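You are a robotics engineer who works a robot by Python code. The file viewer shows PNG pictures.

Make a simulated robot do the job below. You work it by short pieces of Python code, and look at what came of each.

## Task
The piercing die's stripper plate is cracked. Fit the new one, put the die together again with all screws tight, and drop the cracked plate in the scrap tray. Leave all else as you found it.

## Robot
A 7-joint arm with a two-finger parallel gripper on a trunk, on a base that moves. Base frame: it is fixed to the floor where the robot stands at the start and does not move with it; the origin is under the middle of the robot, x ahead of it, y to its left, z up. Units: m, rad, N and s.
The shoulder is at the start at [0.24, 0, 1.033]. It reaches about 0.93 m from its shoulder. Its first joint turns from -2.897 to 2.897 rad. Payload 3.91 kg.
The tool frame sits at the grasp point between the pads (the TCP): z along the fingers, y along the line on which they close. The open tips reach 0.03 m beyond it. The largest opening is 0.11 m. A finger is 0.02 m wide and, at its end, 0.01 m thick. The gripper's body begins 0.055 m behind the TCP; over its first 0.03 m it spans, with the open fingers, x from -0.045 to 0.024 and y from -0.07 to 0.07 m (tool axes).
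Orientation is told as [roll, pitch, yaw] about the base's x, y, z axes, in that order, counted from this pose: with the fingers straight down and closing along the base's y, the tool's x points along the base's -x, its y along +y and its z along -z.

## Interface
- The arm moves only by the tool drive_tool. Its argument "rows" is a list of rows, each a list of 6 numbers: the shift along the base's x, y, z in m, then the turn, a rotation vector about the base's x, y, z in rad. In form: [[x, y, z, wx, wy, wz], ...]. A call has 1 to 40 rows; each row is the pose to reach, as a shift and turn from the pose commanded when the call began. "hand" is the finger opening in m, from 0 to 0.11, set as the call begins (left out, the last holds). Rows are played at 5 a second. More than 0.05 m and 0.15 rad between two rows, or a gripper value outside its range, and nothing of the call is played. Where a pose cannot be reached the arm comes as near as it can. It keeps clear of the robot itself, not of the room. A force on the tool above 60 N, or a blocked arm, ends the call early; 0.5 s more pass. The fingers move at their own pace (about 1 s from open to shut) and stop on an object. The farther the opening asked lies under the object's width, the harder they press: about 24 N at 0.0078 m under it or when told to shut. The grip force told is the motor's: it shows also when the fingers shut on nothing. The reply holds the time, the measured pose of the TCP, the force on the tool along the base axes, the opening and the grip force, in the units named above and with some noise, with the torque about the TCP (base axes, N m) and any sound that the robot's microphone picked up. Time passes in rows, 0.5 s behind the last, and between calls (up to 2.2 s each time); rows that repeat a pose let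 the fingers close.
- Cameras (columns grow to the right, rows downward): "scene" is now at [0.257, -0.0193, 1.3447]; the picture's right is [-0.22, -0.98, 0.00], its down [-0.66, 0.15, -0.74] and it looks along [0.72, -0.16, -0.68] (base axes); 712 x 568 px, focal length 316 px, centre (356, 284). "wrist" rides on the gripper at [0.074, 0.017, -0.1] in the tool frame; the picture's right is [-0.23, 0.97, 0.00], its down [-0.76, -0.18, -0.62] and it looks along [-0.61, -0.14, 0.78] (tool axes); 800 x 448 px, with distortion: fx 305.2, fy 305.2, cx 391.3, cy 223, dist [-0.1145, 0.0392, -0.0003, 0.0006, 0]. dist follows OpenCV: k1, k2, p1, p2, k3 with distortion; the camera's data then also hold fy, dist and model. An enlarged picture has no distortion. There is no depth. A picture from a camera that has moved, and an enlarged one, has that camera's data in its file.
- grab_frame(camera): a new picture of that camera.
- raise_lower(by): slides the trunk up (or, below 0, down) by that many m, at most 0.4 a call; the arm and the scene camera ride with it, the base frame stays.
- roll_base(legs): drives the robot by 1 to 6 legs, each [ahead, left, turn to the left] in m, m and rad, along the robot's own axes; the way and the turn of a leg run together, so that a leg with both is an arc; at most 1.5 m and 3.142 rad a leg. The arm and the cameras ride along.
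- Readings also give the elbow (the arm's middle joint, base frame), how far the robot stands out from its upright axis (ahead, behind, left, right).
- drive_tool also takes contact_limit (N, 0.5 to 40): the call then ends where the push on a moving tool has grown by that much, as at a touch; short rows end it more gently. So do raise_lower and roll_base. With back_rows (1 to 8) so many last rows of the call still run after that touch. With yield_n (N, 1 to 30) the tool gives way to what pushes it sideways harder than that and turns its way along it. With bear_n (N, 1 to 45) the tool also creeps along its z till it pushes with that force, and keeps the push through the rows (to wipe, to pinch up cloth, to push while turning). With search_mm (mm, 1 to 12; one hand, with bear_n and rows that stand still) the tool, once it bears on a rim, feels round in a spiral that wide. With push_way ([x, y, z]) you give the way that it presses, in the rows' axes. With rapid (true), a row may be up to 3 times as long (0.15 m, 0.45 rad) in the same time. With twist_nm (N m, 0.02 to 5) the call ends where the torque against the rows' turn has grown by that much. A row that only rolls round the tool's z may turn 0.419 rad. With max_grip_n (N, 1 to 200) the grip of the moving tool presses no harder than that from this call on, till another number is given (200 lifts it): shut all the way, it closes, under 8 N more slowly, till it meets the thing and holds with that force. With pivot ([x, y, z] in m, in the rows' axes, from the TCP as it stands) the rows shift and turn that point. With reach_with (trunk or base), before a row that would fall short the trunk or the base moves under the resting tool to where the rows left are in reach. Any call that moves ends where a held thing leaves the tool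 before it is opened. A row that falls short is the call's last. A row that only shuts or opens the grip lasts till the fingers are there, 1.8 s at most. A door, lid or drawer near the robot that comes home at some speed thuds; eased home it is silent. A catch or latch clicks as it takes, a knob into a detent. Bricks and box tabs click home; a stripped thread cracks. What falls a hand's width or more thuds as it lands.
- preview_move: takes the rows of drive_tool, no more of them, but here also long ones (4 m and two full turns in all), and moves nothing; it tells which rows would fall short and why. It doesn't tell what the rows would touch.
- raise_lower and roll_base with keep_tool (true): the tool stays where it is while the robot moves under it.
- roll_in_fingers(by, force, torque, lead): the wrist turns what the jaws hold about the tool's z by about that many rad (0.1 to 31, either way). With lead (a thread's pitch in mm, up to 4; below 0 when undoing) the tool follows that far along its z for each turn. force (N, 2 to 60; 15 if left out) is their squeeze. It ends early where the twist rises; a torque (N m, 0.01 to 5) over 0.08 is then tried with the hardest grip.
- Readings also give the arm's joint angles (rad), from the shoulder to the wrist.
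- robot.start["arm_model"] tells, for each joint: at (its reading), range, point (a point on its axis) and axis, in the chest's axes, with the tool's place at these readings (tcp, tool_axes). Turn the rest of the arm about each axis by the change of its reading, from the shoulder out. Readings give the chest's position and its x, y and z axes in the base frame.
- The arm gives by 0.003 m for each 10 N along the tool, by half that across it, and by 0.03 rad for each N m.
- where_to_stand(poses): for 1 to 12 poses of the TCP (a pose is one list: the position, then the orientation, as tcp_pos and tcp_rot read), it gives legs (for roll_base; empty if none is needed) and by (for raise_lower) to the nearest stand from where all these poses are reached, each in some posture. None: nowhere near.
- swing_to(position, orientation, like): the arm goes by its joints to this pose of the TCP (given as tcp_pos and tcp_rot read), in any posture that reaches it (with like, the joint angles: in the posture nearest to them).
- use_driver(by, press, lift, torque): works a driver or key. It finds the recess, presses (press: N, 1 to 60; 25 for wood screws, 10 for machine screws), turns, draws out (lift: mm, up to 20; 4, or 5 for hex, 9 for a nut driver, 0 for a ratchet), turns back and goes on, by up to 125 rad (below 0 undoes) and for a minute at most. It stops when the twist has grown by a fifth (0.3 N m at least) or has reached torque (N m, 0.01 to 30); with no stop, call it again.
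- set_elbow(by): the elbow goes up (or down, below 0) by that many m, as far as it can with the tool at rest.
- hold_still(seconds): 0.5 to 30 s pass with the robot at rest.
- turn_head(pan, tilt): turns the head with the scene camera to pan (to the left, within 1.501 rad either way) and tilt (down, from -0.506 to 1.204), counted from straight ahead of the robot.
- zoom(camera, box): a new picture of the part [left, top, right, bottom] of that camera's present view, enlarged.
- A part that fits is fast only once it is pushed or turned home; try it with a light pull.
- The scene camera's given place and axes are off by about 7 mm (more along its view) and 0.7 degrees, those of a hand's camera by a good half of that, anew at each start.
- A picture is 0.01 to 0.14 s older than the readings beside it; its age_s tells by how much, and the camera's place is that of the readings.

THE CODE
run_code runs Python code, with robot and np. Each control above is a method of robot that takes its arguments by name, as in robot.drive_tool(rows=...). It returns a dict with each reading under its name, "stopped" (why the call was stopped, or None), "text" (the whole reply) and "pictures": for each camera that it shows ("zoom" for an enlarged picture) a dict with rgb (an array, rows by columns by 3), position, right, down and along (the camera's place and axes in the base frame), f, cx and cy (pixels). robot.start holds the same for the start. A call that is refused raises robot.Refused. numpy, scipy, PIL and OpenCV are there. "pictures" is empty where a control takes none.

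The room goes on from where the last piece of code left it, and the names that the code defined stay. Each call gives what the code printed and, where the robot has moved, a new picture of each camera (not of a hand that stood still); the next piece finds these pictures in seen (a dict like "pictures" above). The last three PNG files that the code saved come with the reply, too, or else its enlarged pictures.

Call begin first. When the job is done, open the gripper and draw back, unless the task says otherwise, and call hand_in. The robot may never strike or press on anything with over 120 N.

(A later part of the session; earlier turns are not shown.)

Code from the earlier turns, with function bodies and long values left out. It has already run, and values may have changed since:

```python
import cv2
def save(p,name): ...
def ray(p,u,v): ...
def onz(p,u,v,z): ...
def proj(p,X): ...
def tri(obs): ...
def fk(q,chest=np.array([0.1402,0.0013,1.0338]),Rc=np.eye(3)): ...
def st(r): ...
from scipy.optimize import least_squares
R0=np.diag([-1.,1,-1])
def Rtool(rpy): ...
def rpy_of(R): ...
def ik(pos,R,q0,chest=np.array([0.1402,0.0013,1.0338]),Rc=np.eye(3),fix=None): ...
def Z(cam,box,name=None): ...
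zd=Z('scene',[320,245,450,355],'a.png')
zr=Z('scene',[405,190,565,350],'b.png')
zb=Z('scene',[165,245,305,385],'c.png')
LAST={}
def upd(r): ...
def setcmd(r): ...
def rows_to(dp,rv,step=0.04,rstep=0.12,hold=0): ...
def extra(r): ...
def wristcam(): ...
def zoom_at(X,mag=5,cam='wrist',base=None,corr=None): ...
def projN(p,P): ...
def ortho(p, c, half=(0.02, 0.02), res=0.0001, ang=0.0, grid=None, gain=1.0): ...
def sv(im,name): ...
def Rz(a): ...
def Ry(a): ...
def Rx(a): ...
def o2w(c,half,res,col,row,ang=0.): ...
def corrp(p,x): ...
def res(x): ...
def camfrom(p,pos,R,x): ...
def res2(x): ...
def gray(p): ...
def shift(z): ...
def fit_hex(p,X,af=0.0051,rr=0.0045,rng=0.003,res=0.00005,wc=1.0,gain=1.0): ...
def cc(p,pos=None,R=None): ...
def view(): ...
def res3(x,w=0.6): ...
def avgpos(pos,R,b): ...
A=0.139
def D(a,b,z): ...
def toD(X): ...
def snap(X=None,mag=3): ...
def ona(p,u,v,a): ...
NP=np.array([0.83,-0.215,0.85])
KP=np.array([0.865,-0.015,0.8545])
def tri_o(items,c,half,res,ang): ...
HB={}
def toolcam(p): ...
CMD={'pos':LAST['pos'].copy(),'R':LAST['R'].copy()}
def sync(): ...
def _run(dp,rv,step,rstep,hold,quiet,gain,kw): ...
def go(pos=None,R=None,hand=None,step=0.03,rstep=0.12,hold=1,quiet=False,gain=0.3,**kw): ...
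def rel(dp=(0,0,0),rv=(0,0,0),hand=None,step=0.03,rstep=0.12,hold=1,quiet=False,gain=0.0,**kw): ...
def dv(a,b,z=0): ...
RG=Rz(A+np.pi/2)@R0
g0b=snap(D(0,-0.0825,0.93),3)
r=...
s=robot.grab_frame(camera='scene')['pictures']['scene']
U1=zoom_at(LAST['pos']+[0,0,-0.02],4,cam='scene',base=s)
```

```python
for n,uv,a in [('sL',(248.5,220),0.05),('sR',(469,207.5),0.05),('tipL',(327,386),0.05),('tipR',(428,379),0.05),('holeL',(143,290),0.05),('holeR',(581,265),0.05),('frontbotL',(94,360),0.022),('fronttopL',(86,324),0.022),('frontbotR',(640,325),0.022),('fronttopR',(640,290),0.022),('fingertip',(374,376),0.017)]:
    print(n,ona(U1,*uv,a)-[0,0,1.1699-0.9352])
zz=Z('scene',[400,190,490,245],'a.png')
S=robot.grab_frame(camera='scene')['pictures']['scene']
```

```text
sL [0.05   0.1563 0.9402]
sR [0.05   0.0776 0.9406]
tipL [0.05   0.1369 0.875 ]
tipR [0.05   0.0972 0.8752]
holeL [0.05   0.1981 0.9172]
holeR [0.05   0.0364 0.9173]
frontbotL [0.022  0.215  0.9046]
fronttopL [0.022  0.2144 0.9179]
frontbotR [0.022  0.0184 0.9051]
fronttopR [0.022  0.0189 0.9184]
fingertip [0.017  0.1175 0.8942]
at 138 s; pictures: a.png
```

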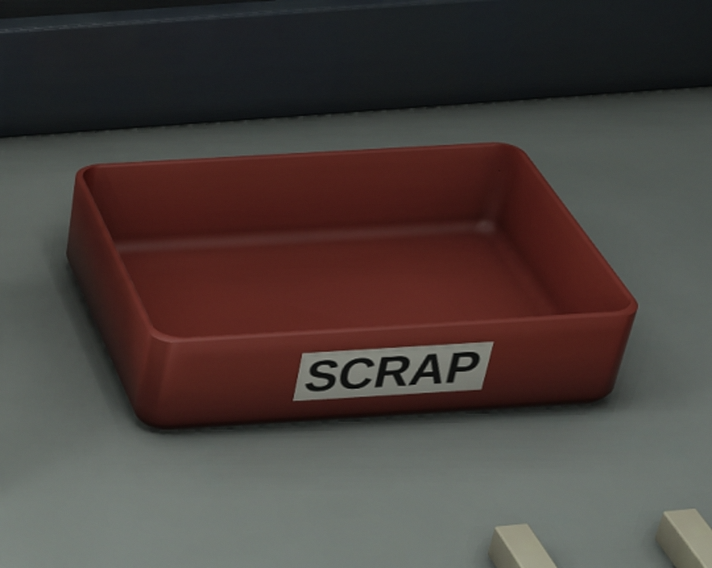

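```python
# correct the scene camera with known points
known=[(zb,(345.5,345.5),HB['r1c2']),(zb,(362,262),HB['r2c2']),(zb,(376,188),HB['r3c2']),(zb,(252,273),HB['r2c1']),(zb,(273,198),HB['r3c1']),(zb,(484,113.5),HB['r4c3']),
 (zd,(243,207),D(0,0.04,0.952)),(zd,(458.5,186),D(0,-0.04,0.952))]
for uv,c_ in [((142.5,305),(91,235)),((261.5,289.5),(520,215)),((278.5,316),(526,355)),((211,311),(309,295))]:
    known.append((zr,uv,o2w(NP,(0.05,0.07),0.0002,*c_,A)))
def rs(x): return np.r_[np.concatenate([(proj(corrp(p,x),X)-uv)/p['f']*600 for p,uv,X in known]),x[:3]/0.007*0.3,x[3:]/0.012*0.3]
ss=least_squares(rs,np.zeros(6),x_scale=0.001);XS=ss.x;print(XS,ss.fun.round(1))
sc=lambda p:corrp(p,XS)
q=sc(zz)
fl=toD(onz(q,148,428,0.84));fr=toD(onz(q,610,399,0.84));print(fl,fr)
h=ona(q,390,328,fl[0]-0.003);print(h)
for uv in [(80,168),(520,145),(637,312),(152,340)]: print(toD(onz(q,*uv,h[2])),onz(q,*uv,h[2]))
robot.turn_head(pan=0.0,tilt=0.75)
go(D(0.05,-0.1,1.10),RG,step=0.02,gain=0)
g=Z('scene',[40,190,230,430],'a.png')
sv(ortho(sc(g),D(0.15,0.52,0.84),(0.3,0.15),0.0006,A,grid=0.05),'b.png')
```

```text
[-0.0034  0.0006 -0.0131  0.0088 -0.001   0.0033] [ 0.3  0.  -0.   0.1 -0.2 -0.1 -0.   0.1 -0.3 -0.2  0.3  0.1 -0.1  0.  -0.2 -0.   0.3  0.1 -0.1  0.1  0.1  0.  -0.2 -0.2 -0.1  0.  -0.6  0.2 -0.
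  0.1]
[ 0.3052 -0.1722  0.84  ] [ 0.2989 -0.3465  0.84  ]
[ 0.3022 -0.2555  0.8764]
[ 0.4326 -0.1773  0.8764] [ 1.1418 -0.1647  0.8764]
[ 0.4254 -0.3551  0.8764] [ 1.1593 -0.3418  0.8764]
[ 0.2996 -0.3473  0.8764] [ 1.0336 -0.3515  0.8764]
[ 0.3068 -0.1692  0.8764] [ 1.016  -0.1741  0.8764]
t 142.0 D [ 0.0497 -0.0993  1.1001] rot [0.003, 0.007, 1.713] err [-0.4  0.7  0.1] F [0.0, -0.3, -9.7] T [0.03, -0.02, 0.0] w 0.0561 g 23.6 stop None
at 142 s; pictures: scene, wrist, a.png, b.png
```

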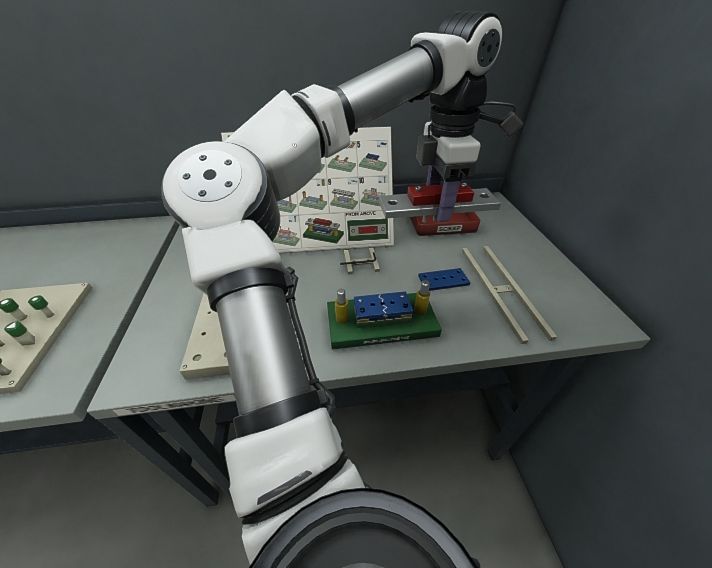

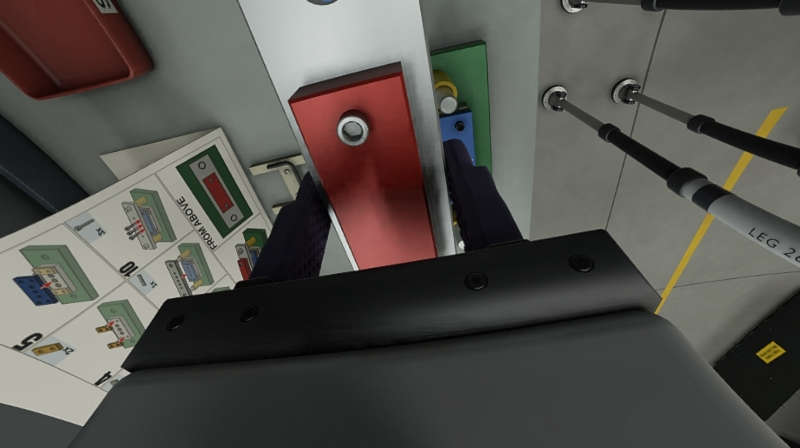

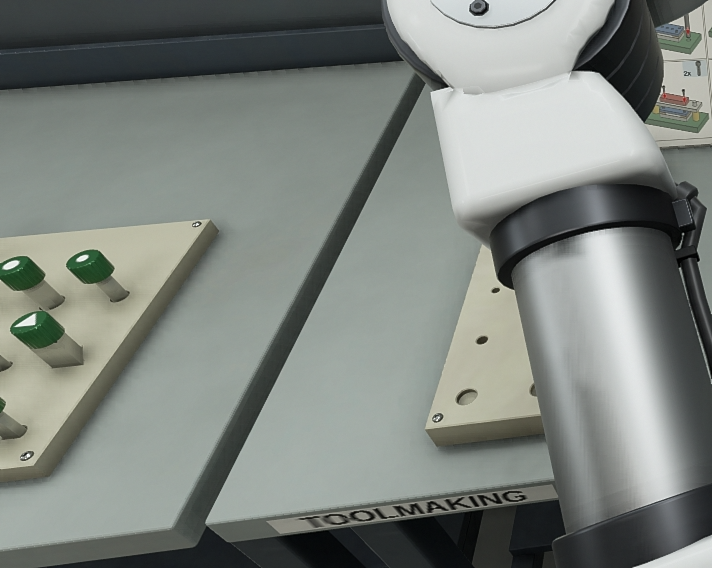

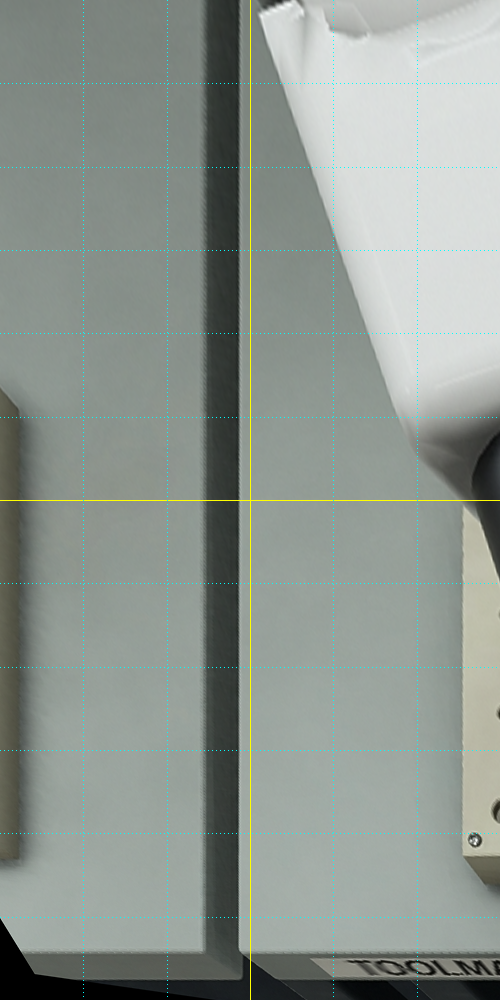

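```python
RT=Rz(A)@R0
go(D(0.05,-0.1,1.08),RT,rstep=0.08,gain=0)
r=upd(robot.roll_base(legs=[[0.18,-0.17,0]]));print(r['text']);sync()
TC=D(0.366,-0.262,0)
pv=robot.preview_move(rows=[np.r_[TC[0]-LAST['pos'][0],TC[1]-LAST['pos'][1],-0.1,0,0,0].tolist(),np.r_[TC[0]-LAST['pos'][0],TC[1]-LAST['pos'][1],-0.19,0,0,0].tolist()]);print(pv['text'])
```

```text
t 146.5 D [ 0.0496 -0.0986  1.0805] rot [0.003, 0.001, 0.145] err [-0.6  1.4  0.5] F [0.0, -0.7, -9.7] T [0.04, -0.03, 0.03] w 0.0561 g 22.9 stop None
time_s: 162.8
tcp_pos: [0.9363, -0.3112, 1.0793]
tcp_rot: [0.004, 0.001, 0.145]
contact_force: [0.7, 1.1, -10.0]
torque: [0.02, 0.02, 0.02]
width: 0.0561
grip_force: 24.3
joint angles: [-0.511, 1.92, 1.288, 1.447, 1.246, 1.88, 1.962]
elbow: [0.7335, -0.0325, 1.1652]
trunk travel left (down, up): [-0.549, 0.133]
robot x, y, heading: [0.1861, -0.1724, -0.002]
stands out: [0.802, 0.34, 0.34, 0.34]
chest position: [0.3241, -0.1714, 1.0338]
chest axes: [[1.0, -0.0003, -0.0013], [0.0003, 1.0, 0.0003], [0.0013, -0.0003, 1.0]]
head pan, tilt: [0.0, 0.75]
every row is in reach
at 163 s; pictures: scene, wrist
```

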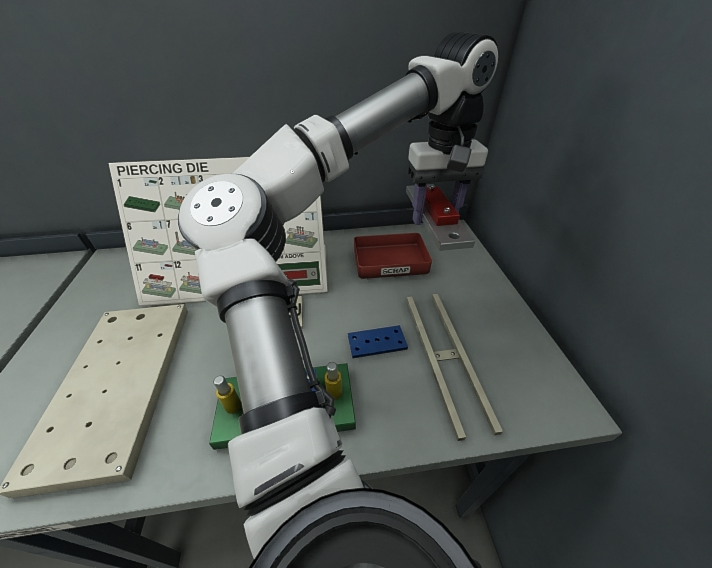

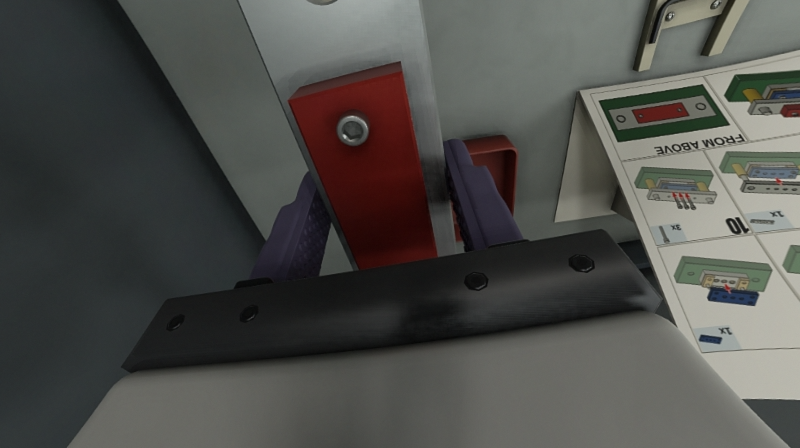

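```python
t0=snap(); st0=sc(robot.grab_frame(camera='scene')['pictures']['scene'])
go(D(0.366,-0.262,0.99),RT,step=0.015,gain=0.3)
t1=snap()
sv(np.hstack([ortho(p,D(0.366,-0.262,0.878),(0.12,0.13),0.0005,A,grid=0.02,gain=1.4) for p in (t0,t1,st0)]),'a.png')
print(LAST['r']['elbow'],LAST['q'])
```

```text
t 165.9 D [ 0.3636 -0.2625  0.9904] rot [0.003, 0.001, 0.145] err [-2.3 -0.8  0.4] F [-0.3, 0.2, -9.7] T [0.02, 0.0, -0.03] w 0.0561 g 23.9 stop None
[0.7695, -0.1034, 1.1149] [-0.302  1.792  1.482  0.846  1.463  1.784  2.431]
at 166 s; pictures: scene, wrist, a.png
```

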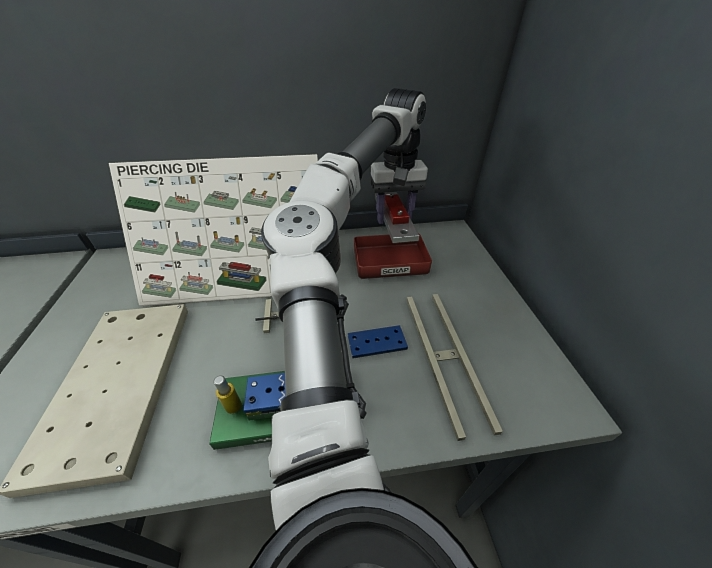

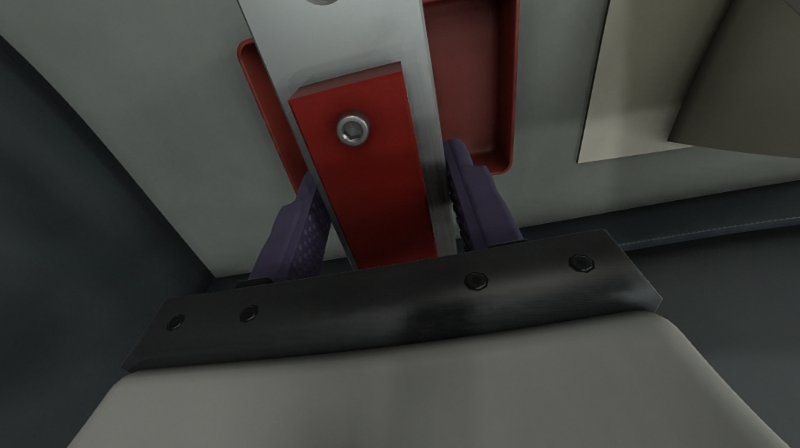

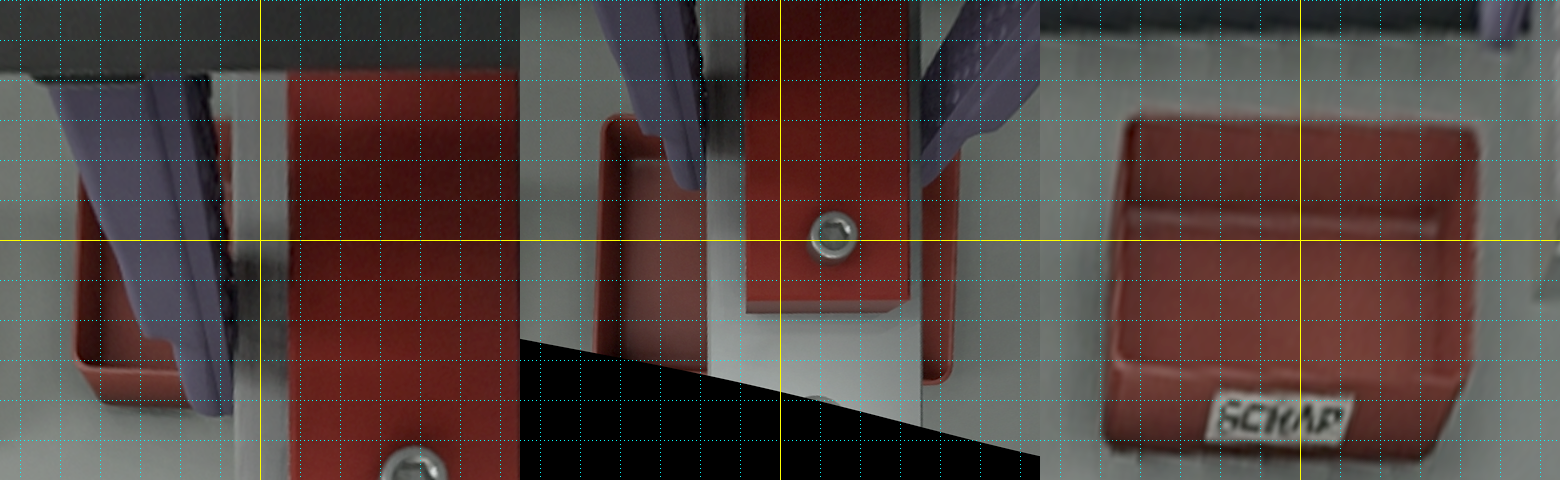

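```python
go(D(0.362,-0.261,0.93),RT,step=0.01,gain=0.3)
go(D(0.362,-0.261,0.91),RT,step=0.004,contact_limit=4)
go(D(0.362,-0.261,0.888),RT,step=0.0015,contact_limit=6)
r=upd(robot.hold_still(seconds=1));st(r)
save(Z('scene',[335,200,455,295]),'a.png')
```

```text
t 167.9 D [ 0.362  -0.2595  0.9302] rot [-0.006, 0.001, 0.136] err [-0.2  1.5  0.2] F [0.7, 0.2, -8.8] T [-0.01, 0.0, -0.01] w 0.0561 g 23.7 stop None
t 169.6 D [ 0.3609 -0.2603  0.9107] rot [-0.006, 0.001, 0.136] err [-1.2  0.6  0.7] F [0.1, 0.4, -9.7] T [0.01, -0.02, 0.01] w 0.0561 g 24.7 stop None
t 172.1 D [ 0.3625 -0.2606  0.9009] rot [0.001, -0.001, 0.137] err [ 0.5  0.5 12.9] F [-0.6, 0.5, -6.6] T [0.06, -0.06, 0.0] w 0.0561 g 24.0 stop stopped in row 10: the force on the tool changed by as much as was asked; the commanded pose now lies on the row's line, as far along as the tool got
   ! stopped in row 10: the force on the tool changed by as much as was asked; the commanded pose now lies on the row's line, as far along as the tool got
t 173.1 pos [1.0842, -0.2569, 0.9008] rot [0.002, -0.001, 0.137] F [-0.5, 0.3, -8.3] T [0.09, 0.03, 0.0] w 0.0561 g 24.3 stop None
at 173 s; pictures: scene, wrist, a.png
```

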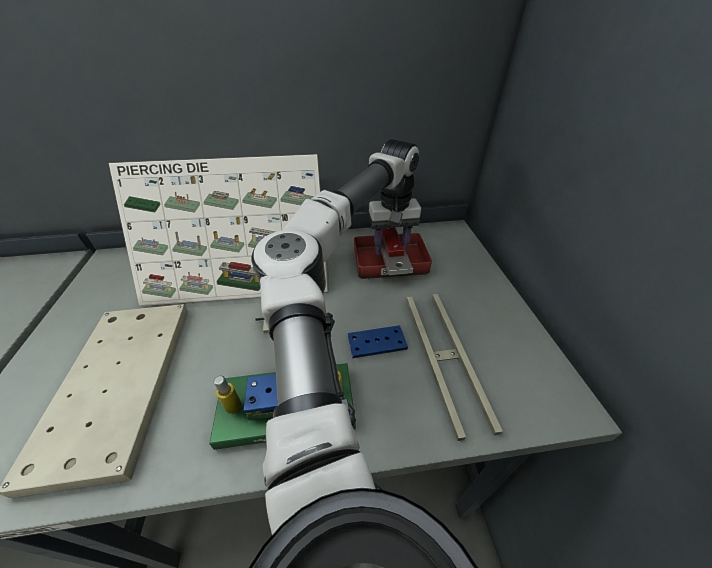

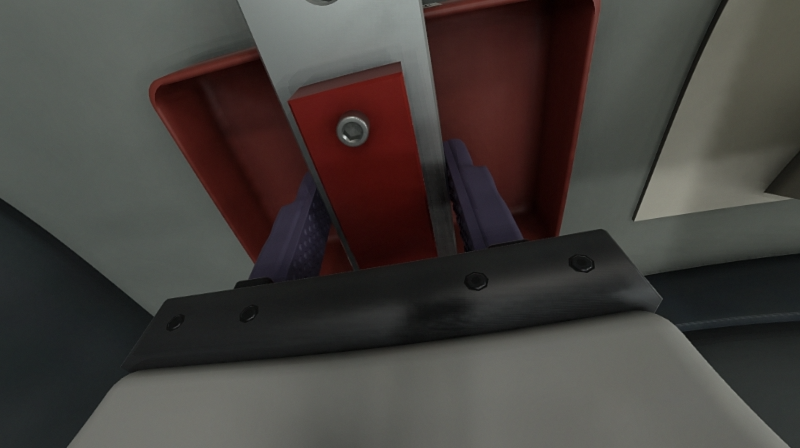

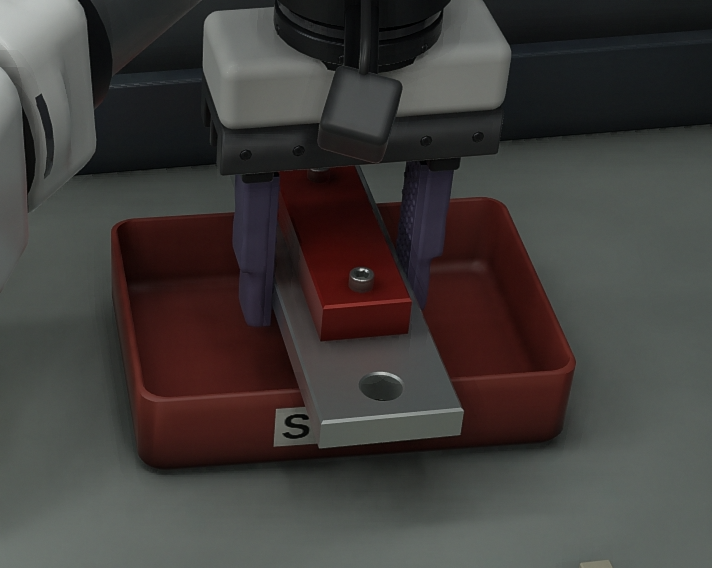

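```python
for i in range(4):
    r=rel((0,0,-0.0012),hold=3)
    if r['contact_force'][2]>-2.5: break
PARK={'pos':LAST['pos'].copy(),'R':LAST['R'].copy()}
if r['contact_force'][2]>-2.5 and LAST['pos'][2]>0.897:
    rel(hand=0.075,hold=4)
    pk=snap(D(0.32,-0.261,0.917),3)
    rel((0,0,0.10),step=0.015)
save(Z('scene',[335,200,455,295]),'a.png')
```

```text
t 174.0 D [ 0.3625 -0.2611  0.9008] rot [0.002, -0.001, 0.137] err [ 0.  -0.5  1.1] F [-0.2, -0.2, -4.8] T [0.05, 0.0, 0.04] w 0.0561 g 24.3 stop None
   ! mean force: [-0.08, 0.83, -6.11]
t 174.9 D [ 0.3625 -0.2611  0.9008] rot [0.002, -0.001, 0.135] err [ 0.  -0.5  2.3] F [-0.7, -0.4, -2.6] T [0.03, 0.08, 0.03] w 0.0561 g 23.8 stop None
   ! mean force: [-0.88, -0.19, -3.3]
t 175.8 D [ 0.3625 -0.2611  0.9008] rot [0.002, -0.001, 0.135] err [ 0.  -0.5  3.5] F [-0.8, 0.3, 2.1] T [0.08, -0.03, 0.02] w 0.0561 g 24.4 stop None
   ! mean force: [0.16, -0.29, 1.09]
t 178.2 D [ 0.3602 -0.2603  0.9022] rot [0.002, -0.001, 0.137] err [-2.4  0.   4.9] F [0.5, -1.3, -0.2] T [-0.01, 0.01, -0.01] w 0.075 g 0.1 stop None
   ! mean force: [-0.32, 0.09, -1.5]
t 180.9 D [ 0.3632 -0.2613  0.9974] rot [0.002, -0.001, 0.137] err [ 0.7 -0.6  0.1] F [-0.2, 0.7, 0.1] T [0.0, 0.02, -0.03] w 0.075 g 0.1 stop None
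at 181 s; pictures: scene, wrist, a.png
```

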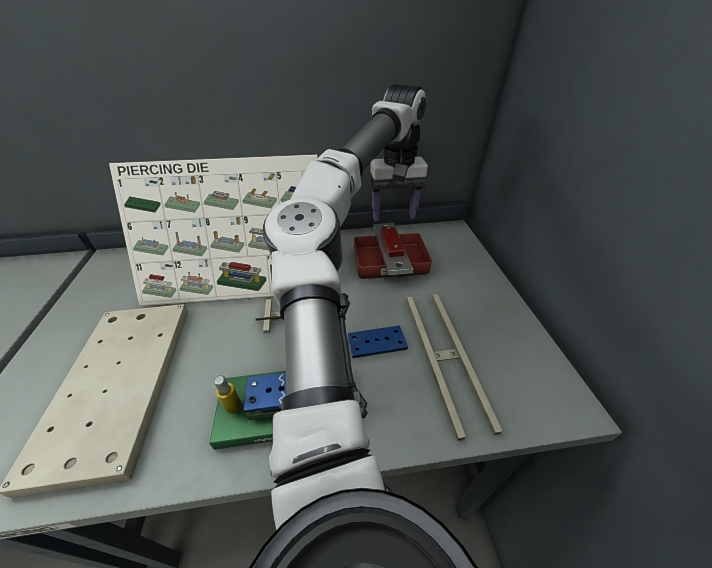

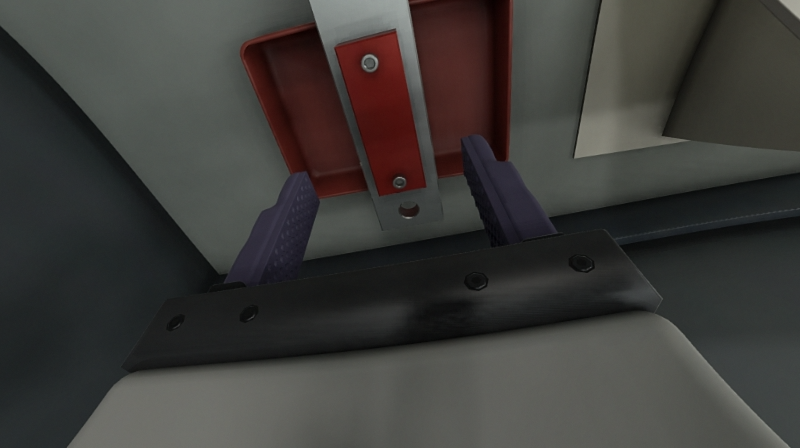

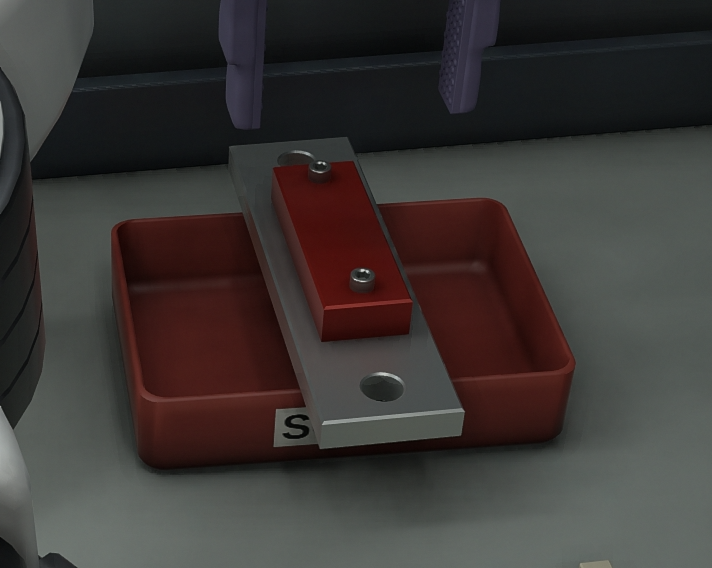

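```python
go(D(0.25,-0.27,1.04),RT)
r=upd(robot.roll_base(legs=[[-0.17,0.17,0]]));print(r['text']);sync()
go(D(0,-0.01,1.02),RG)
go(D(-0.014,0.0,0.985),RG,hand=0.09)
SL=D(-0.014,0.043,0.900);SR=D(-0.014,-0.043,0.900)
v1=snap(D(0,0,0.894),2.5)
sv(ortho(v1,D(0,0,0.894),(0.04,0.07),0.0001,A,grid=0.01,gain=1.6),'a.png')
```

```text
t 182.4 D [ 0.2503 -0.2687  1.0385] rot [0.002, -0.003, 0.137] err [ 0.2  1.3 -1.5] F [0.5, 0.4, -0.1] T [-0.02, 0.02, -0.02] w 0.075 g 0.0 stop None
time_s: 184.7
tcp_pos: [0.8031, -0.1116, 1.0391]
tcp_rot: [0.001, -0.003, 0.138]
contact_force: [0.6, -0.3, -0.3]
torque: [0.01, 0.0, 0.02]
width: 0.075
grip_force: 0.0
joint angles: [-0.532, 1.862, 1.356, 1.388, 1.316, 1.826, 2.082]
elbow: [0.5677, 0.1434, 1.1446]
trunk travel left (down, up): [-0.549, 0.133]
robot x, y, heading: [0.0143, -0.0021, 0.001]
stands out: [0.84, 0.34, 0.34, 0.34]
chest position: [0.1542, -0.0002, 1.0347]
chest axes: [[1.0, -0.0019, -0.0001], [0.0019, 1.0, 0.0001], [0.0001, -0.0001, 1.0]]
head pan, tilt: [0.0, 0.75]
t 188.0 D [ 0.0005 -0.0095  1.0203] rot [-0.006, -0.001, 1.718] err [0.5 0.6 0.3] F [0.5, 0.2, 0.3] T [-0.03, -0.01, 0.02] w 0.075 g 0.1 stop None
t 188.8 D [-0.0147 -0.0003  0.9856] rot [0.005, 0.004, 1.708] err [-0.7 -0.4  0.6] F [0.8, 0.5, 0.1] T [-0.04, -0.02, 0.0] w 0.0897 g 0.0 stop None
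at 189 s; pictures: scene, wrist, a.png
```

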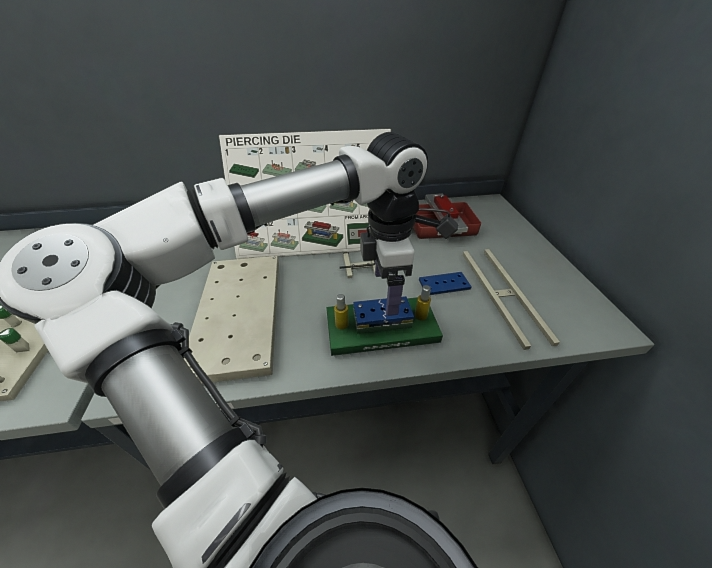

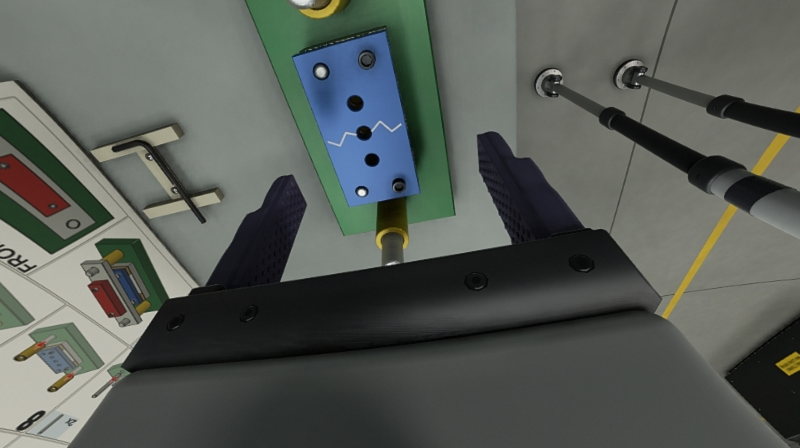

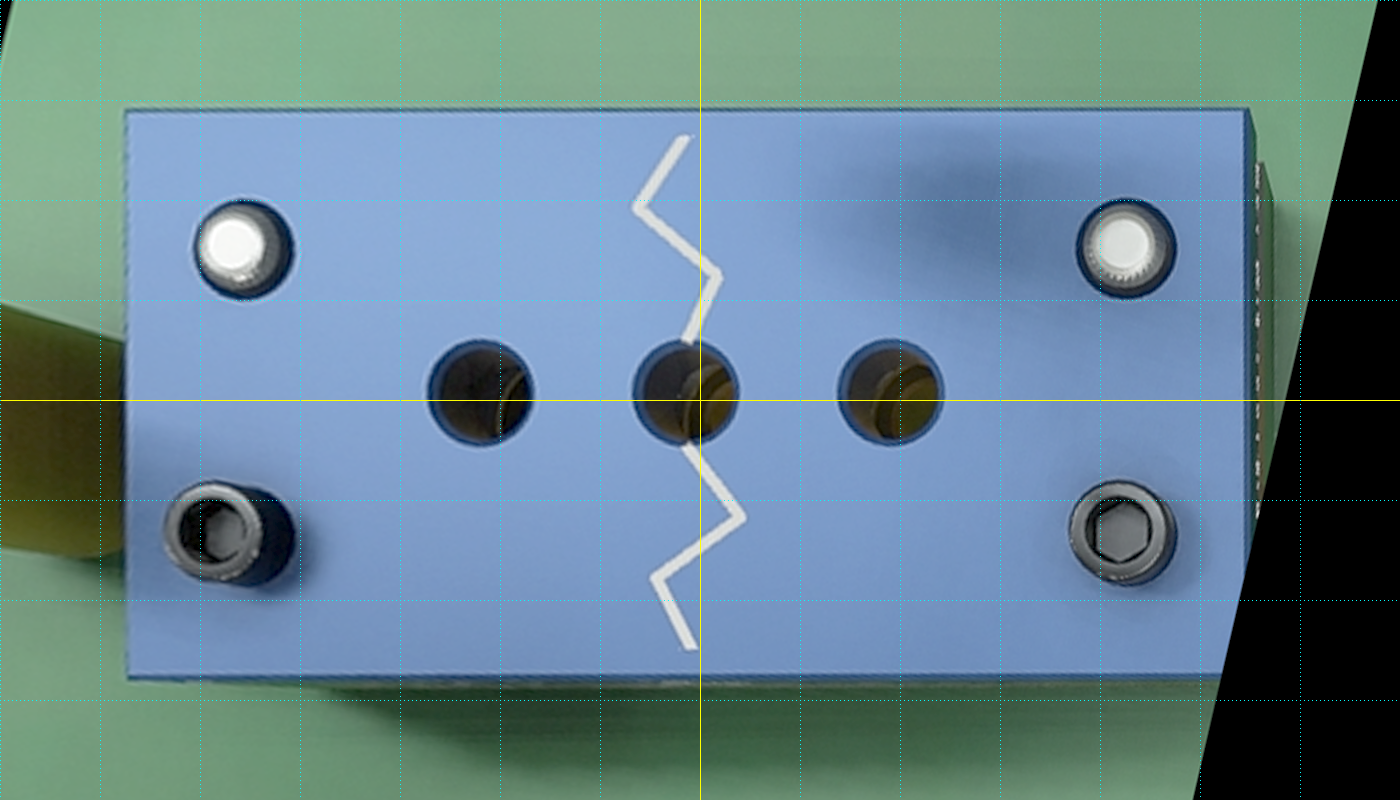

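```python
def multiview(targets,poses,fit,mag=6):
    out={k:[] for k in targets};vis=[]
    for pos,R in poses:
        go(pos,R,quiet=True); upd(robot.hold_still(seconds=0.5)); b=wristcam()
        for k,X in targets.items():
            p=cc(zoom_at(X,mag,base=b,corr=cc)); rr=fit(p,X,k)
            out[k].append((p,rr)); vis.append(cv2.resize(rr[-1],(140,140),interpolation=cv2.INTER_AREA))
    n=len(targets)
    sv(np.hstack([np.vstack(vis[i:i+n]) for i in range(0,len(vis),n)]),'a.png')
    return out
def fit_circ(p,X,r,rng=0.003,res=0.00005,gain=1.5,sign=0):
    half=rng+r+0.0015
    im=ortho(p,X,(half,half),res,gain=gain); g=cv2.GaussianBlur(cv2.cvtColor(im,cv2.COLOR_RGB2GRAY).astype(np.float32),(0,0),1.5)
    gx=cv2.Sobel(g,cv2.CV_32F,1,0);gy=cv2.Sobel(g,cv2.CV_32F,0,1);c0=g.shape[0]/2
    th=np.linspace(0,2*np.pi,72,endpoint=False);nx=np.cos(th);ny=np.sin(th)
    def score(cx,cy,r):
        xs=(cx[:,None]+nx*r/res).astype(np.float32);ys=(cy[:,None]+ny*r/res).astype(np.float32)
        v=cv2.remap(gx,xs,ys,cv2.INTER_LINEAR)*nx+cv2.remap(gy,xs,ys,cv2.INTER_LINEAR)*ny
        return (np.sqrt(np.abs(v)) if sign==0 else np.sqrt(np.maximum(sign*v,0))).mean(1)
    k=np.arange(-rng/res,rng/res+1,2.);CX,CY=[a.ravel()+c0 for a in np.meshgrid(k,k)];best=(-1,)
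    for rr in r*np.array([0.94,0.97,1,1.03,1.06]):
        s=score(CX,CY,rr);i=s.argmax()
        if s[i]>best[0]: best=(s[i],CX[i],CY[i],rr)
    k=np.arange(-3,3.1,0.5);CX,CY=[a.ravel() for a in np.meshgrid(k+best[1],k+best[2])]
    for rr in best[3]*np.linspace(0.97,1.03,7):
        s=score(CX,CY,rr);i=s.argmax()
        if s[i]>best[0]: best=(s[i],CX[i],CY[i],rr)
    s,cx,cy,rr=best;vis=im.copy();cv2.circle(vis,(int(round(cx)),int(round(cy))),int(rr/res),(0,255,0),1)
    return np.array([X[0]+(c0-cy)*res,X[1]+(c0-cx)*res,X[2]]),rr,s,vis
def tri_mv(lst,thr=0.0012):
    obs=[(p,*proj(p,rr[0])) for p,rr in lst]
    while True:
        X,e=tri(obs)
        if max(e)<thr or len(obs)<=3: return X,e
        obs.pop(int(np.argmax(e)))
T={'sL':D(-0.014,0.043,0.904),'sR':D(-0.014,-0.043,0.904),'h0':D(0,0,0.898),'hL':D(0,0.02,0.898),'hR':D(0,-0.02,0.898)}
poses=[(D(0,0,0.99),RG),(D(-0.02,0,0.99),Rz(2.5)@R0),(D(-0.02,0,0.99),Rz(3.3)@R0),(D(0,0.01,0.99),Rz(4.3)@R0),(D(0.01,0,1.0),Rz(2.8)@R0),(D(0,0,0.99),Rz(1.0)@R0),(D(0,0,0.99),Rz(0.14)@R0),(D(-0.05,0,0.99),Rz(0.14)@R0)]
mv=multiview(T,poses,lambda p,X,k: fit_hex(p,X,gain=1.8) if k[0]=='s' else fit_circ(p,X,0.0053,sign=1))
for k in T:
    X,e=tri_mv(mv[k]);print(k,toD(X),e,[round(float(np.degrees(r[1])),0) if k[0]=='s' else round(r[1]*1000,2) for p,r in mv[k]])
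```

```text
sL [-0.0141  0.0431  0.9033] [0.0003, 0.0005, 0.0003, 0.0006, 0.0002, 0.0003, 0.0003, 0.0007] [36.0, 39.0, 38.0, 38.0, 38.0, 37.0, 39.0, 37.0]
sR [-0.014  -0.043   0.9033] [0.0003, 0.0004, 0.0003, 0.0006, 0.0001, 0.0005, 0.0002, 0.0007] [40.0, 40.0, 38.0, 37.0, 39.0, 38.0, 38.0, 39.0]
h0 [-0.      0.      0.8984] [0.0003, 0.0004, 0.0003, 0.0005, 0.0002, 0.0004, 0.0003, 0.0007] [np.float64(5.3), np.float64(5.3), np.float64(5.3), np.float64(5.3), np.float64(5.3), np.float64(5.3), np.float64(5.3), np.float64(5.3)]
hL [-0.0001  0.0201  0.8984] [0.0003, 0.0005, 0.0003, 0.0005, 0.0002, 0.0003, 0.0003, 0.0007] [np.float64(5.3), np.float64(5.3), np.float64(5.3), np.float64(5.3), np.float64(5.3), np.float64(5.3), np.float64(5.3), np.float64(5.3)]
hR [-0.     -0.02    0.8985] [0.0002, 0.0005, 0.0003, 0.0005, 0.0001, 0.0004, 0.0003, 0.0007] [np.float64(5.3), np.float64(5.3), np.float64(5.3), np.float64(5.3), np.float64(5.3), np.float64(5.3), np.float64(5.3), np.float64(5.35)]
at 210 s; pictures: scene, wrist, a.png
```

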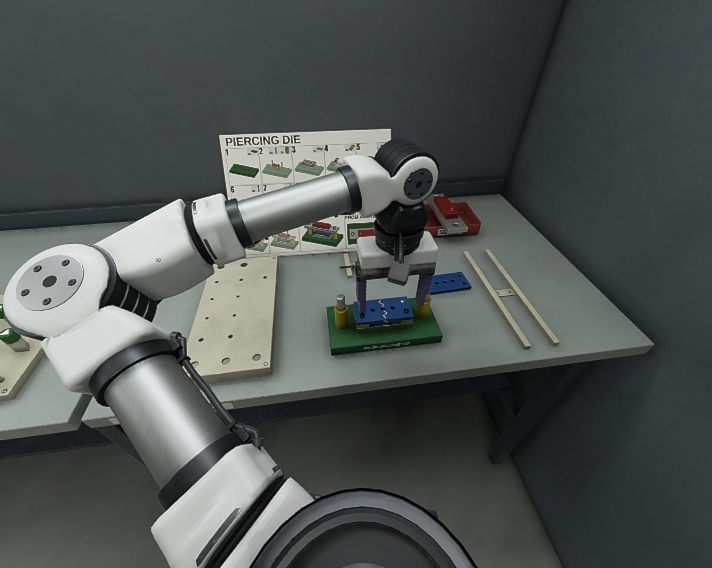

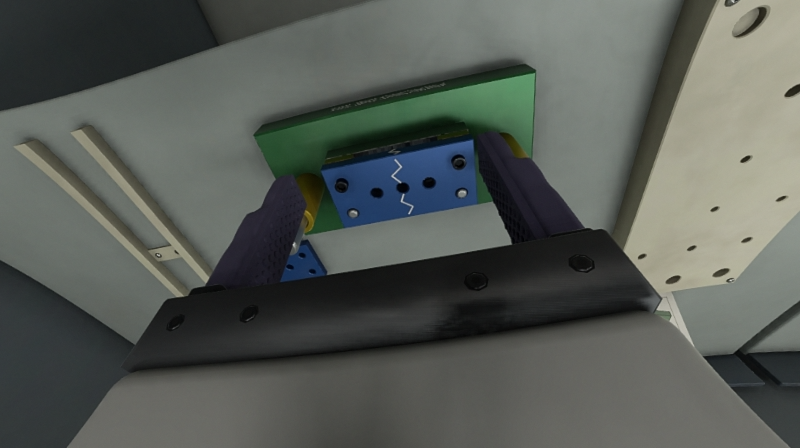

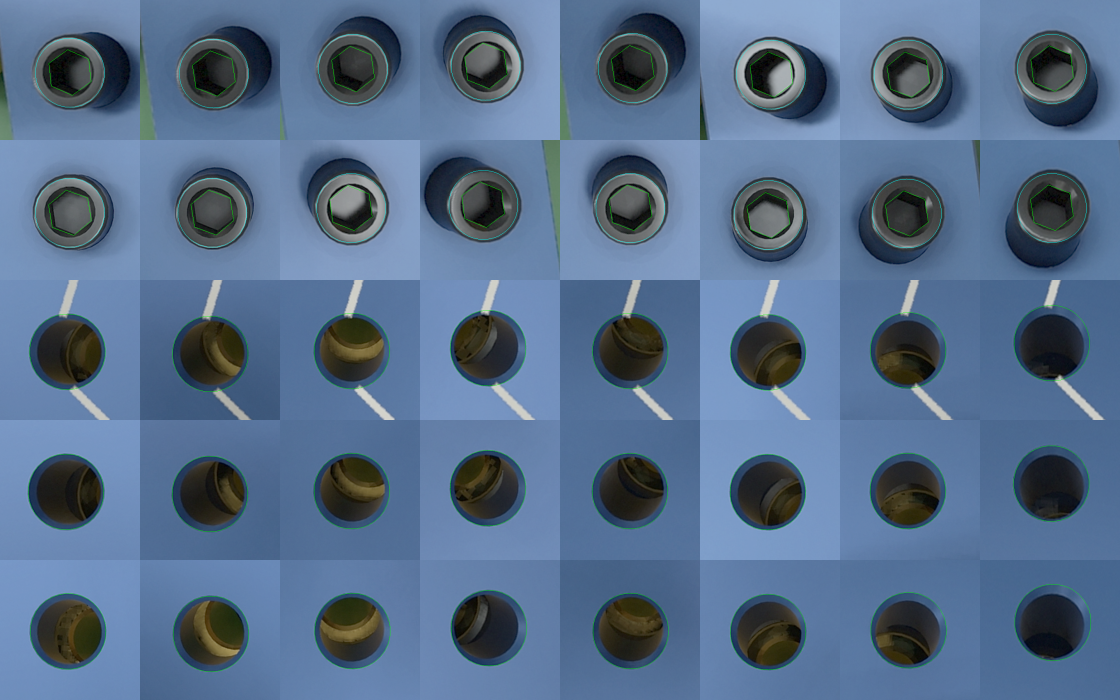

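```python
go(D(0,0,1.02),RG,quiet=True)
T={'r2c1':D(0.057,0.355,0.8643),'r2c2':D(0.057,0.30,0.8643),'r3c2':D(0.113,0.30,0.8643)}
poses=[(D(0.08,0.33,1.0),RG),(D(0.08,0.32,0.96),RG),(D(0.07,0.32,0.96),Rz(2.5)@R0),(D(0.07,0.33,0.96),Rz(3.3)@R0),(D(0.08,0.32,0.96),Rz(4.7)@R0),(D(0.08,0.33,0.98),Rz(4.0)@R0)]
mb=multiview(T,poses,lambda p,X,k: fit_circ(p,X,0.0036,sign=1))
for k in T:
    X,e=tri_mv(mb[k]);HB[k]=X;print(k,toD(X),e,[round(float(r[1])*1000,2) for p,r in mb[k]])
print(toD(KP))
th=np.pi/4
R1=Rz(A)@Rx(th)@Rz(-np.pi/2)@R0; R2=Rz(A)@Rx(th-np.pi/2)@Rz(-np.pi/2)@R0
ch=np.array(LAST['r']['chest position'])
for pos,R in [(D(0.194,-0.02,0.875),R1),(D(0.194,-0.02,0.98),R1),(D(0.057,0.375,0.93),R2),(D(0.057,0.375,0.99),R2)]:
    q,e=ik(pos,R,LAST['q'],ch);print(q,round(e,4),fk(q,ch)[2][3],fk(q,ch)[2][5])
```

```text
r2c1 [0.057  0.3548 0.8645] [0.0008, 0.0002, 0.0001, 0.0006, 0.0006] [3.38, 3.42, 3.42, 3.42, 3.42, 3.38]
r2c2 [0.057  0.2996 0.8644] [0.0007, 0.0003, 0.0002, 0.0006, 0.0006] [3.38, 3.38, 3.42, 3.42, 3.38, 3.38]
r3c2 [0.1132 0.2996 0.8643] [0.0006, 0.0003, 0.0002, 0.0007, 0.0006] [3.38, 3.42, 3.42, 3.42, 3.38, 3.38]
[0.1793 0.0093 0.8545]
[-0.1502  1.7261  1.9414  0.9264  1.7478  1.9662 -2.3652] 0.0 [0.6129 0.0218 1.0776] [ 0.9037 -0.1855  1.02  ]
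[-0.1132  1.9253  2.0424  0.8796  1.5807  2.0071 -2.2565] 0.0 [0.5989 0.0084 1.1445] [ 0.9037 -0.1855  1.125 ]
[-1.4501  1.6197  1.5291  1.2064  0.7535  1.6833 -1.5378] 0.0 [0.3326 0.3534 1.0536] [0.6732 0.4738 1.075 ]
[-1.4355  1.6999  1.4799  1.1678  0.6925  1.7479 -1.5832] 0.0 [0.3373 0.3494 1.084 ] [0.6732 0.4738 1.135 ]
at 228 s; pictures: scene, wrist, a.png
```

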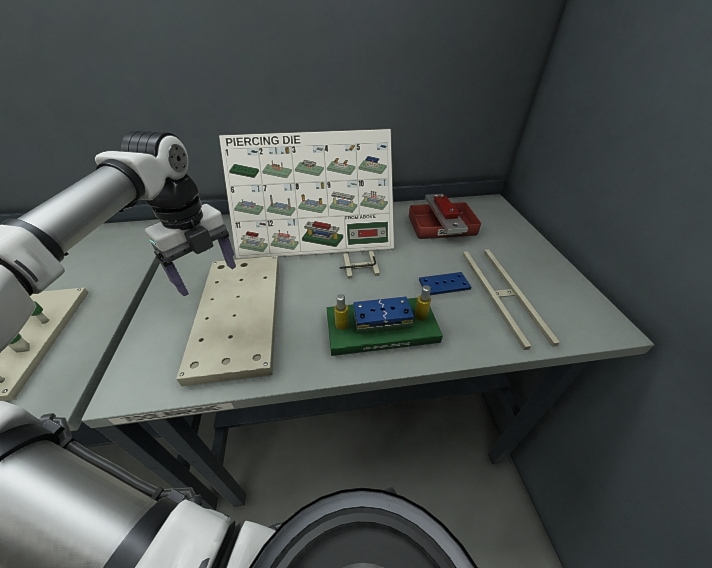

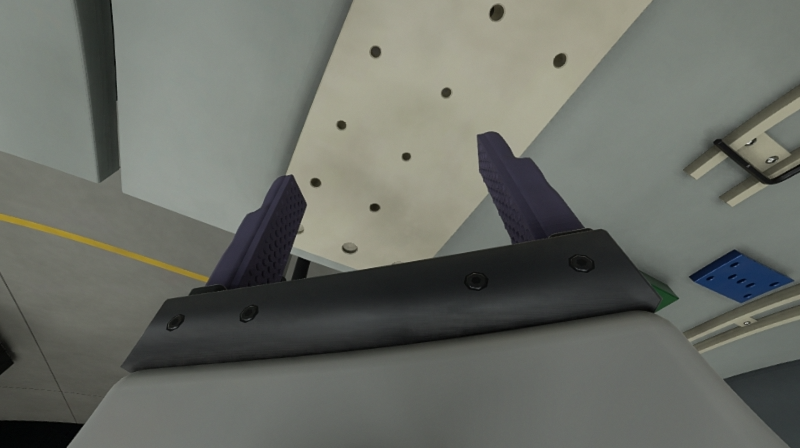

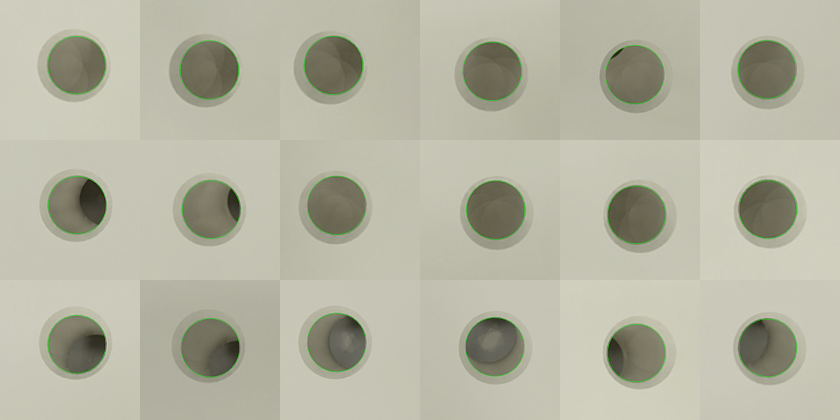

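```python
go(D(0.12,0.2,1.02),Rz(A+1.5*np.pi)@R0,quiet=True)
go(D(0.15,0.0,1.02),Rz(A+1.5*np.pi)@R0,hand=0.025,quiet=True)
ka=snap(D(0.2,0.02,0.8545),3.5)
go(D(0.194,-0.02,0.95),R1)
kb=snap(D(0.2,0.02,0.8545),3)
go(D(0.194,-0.01,0.905),R1,step=0.01)
kc=snap(D(0.2,0.02,0.8545),2.5)
sv(np.vstack([ortho(p,D(0.2,0.02,0.8545),(0.035,0.06),0.00015,A,grid=0.01,gain=1.4) for p in (ka,kb,kc)]),'a.png')
print(LAST['q'])
```

```text
t 233.6 D [ 0.194  -0.0204  0.9503] rot [-0.003, 0.781, -1.433] err [ 0.1 -0.4  0.3] F [-0.4, 0.1, 1.4] T [0.03, 0.04, 0.02] w 0.0253 g 0.0 stop None
t 235.2 D [ 0.194  -0.0097  0.9036] rot [0.008, 0.791, -1.426] err [-0.1  0.3 -1.4] F [-0.1, -0.7, 0.1] T [-0.01, -0.03, 0.0] w 0.0253 g 0.1 stop None
[-0.154  1.841  2.073  0.962  1.595  1.918 -2.358]
at 235 s; pictures: scene, wrist, a.png
```

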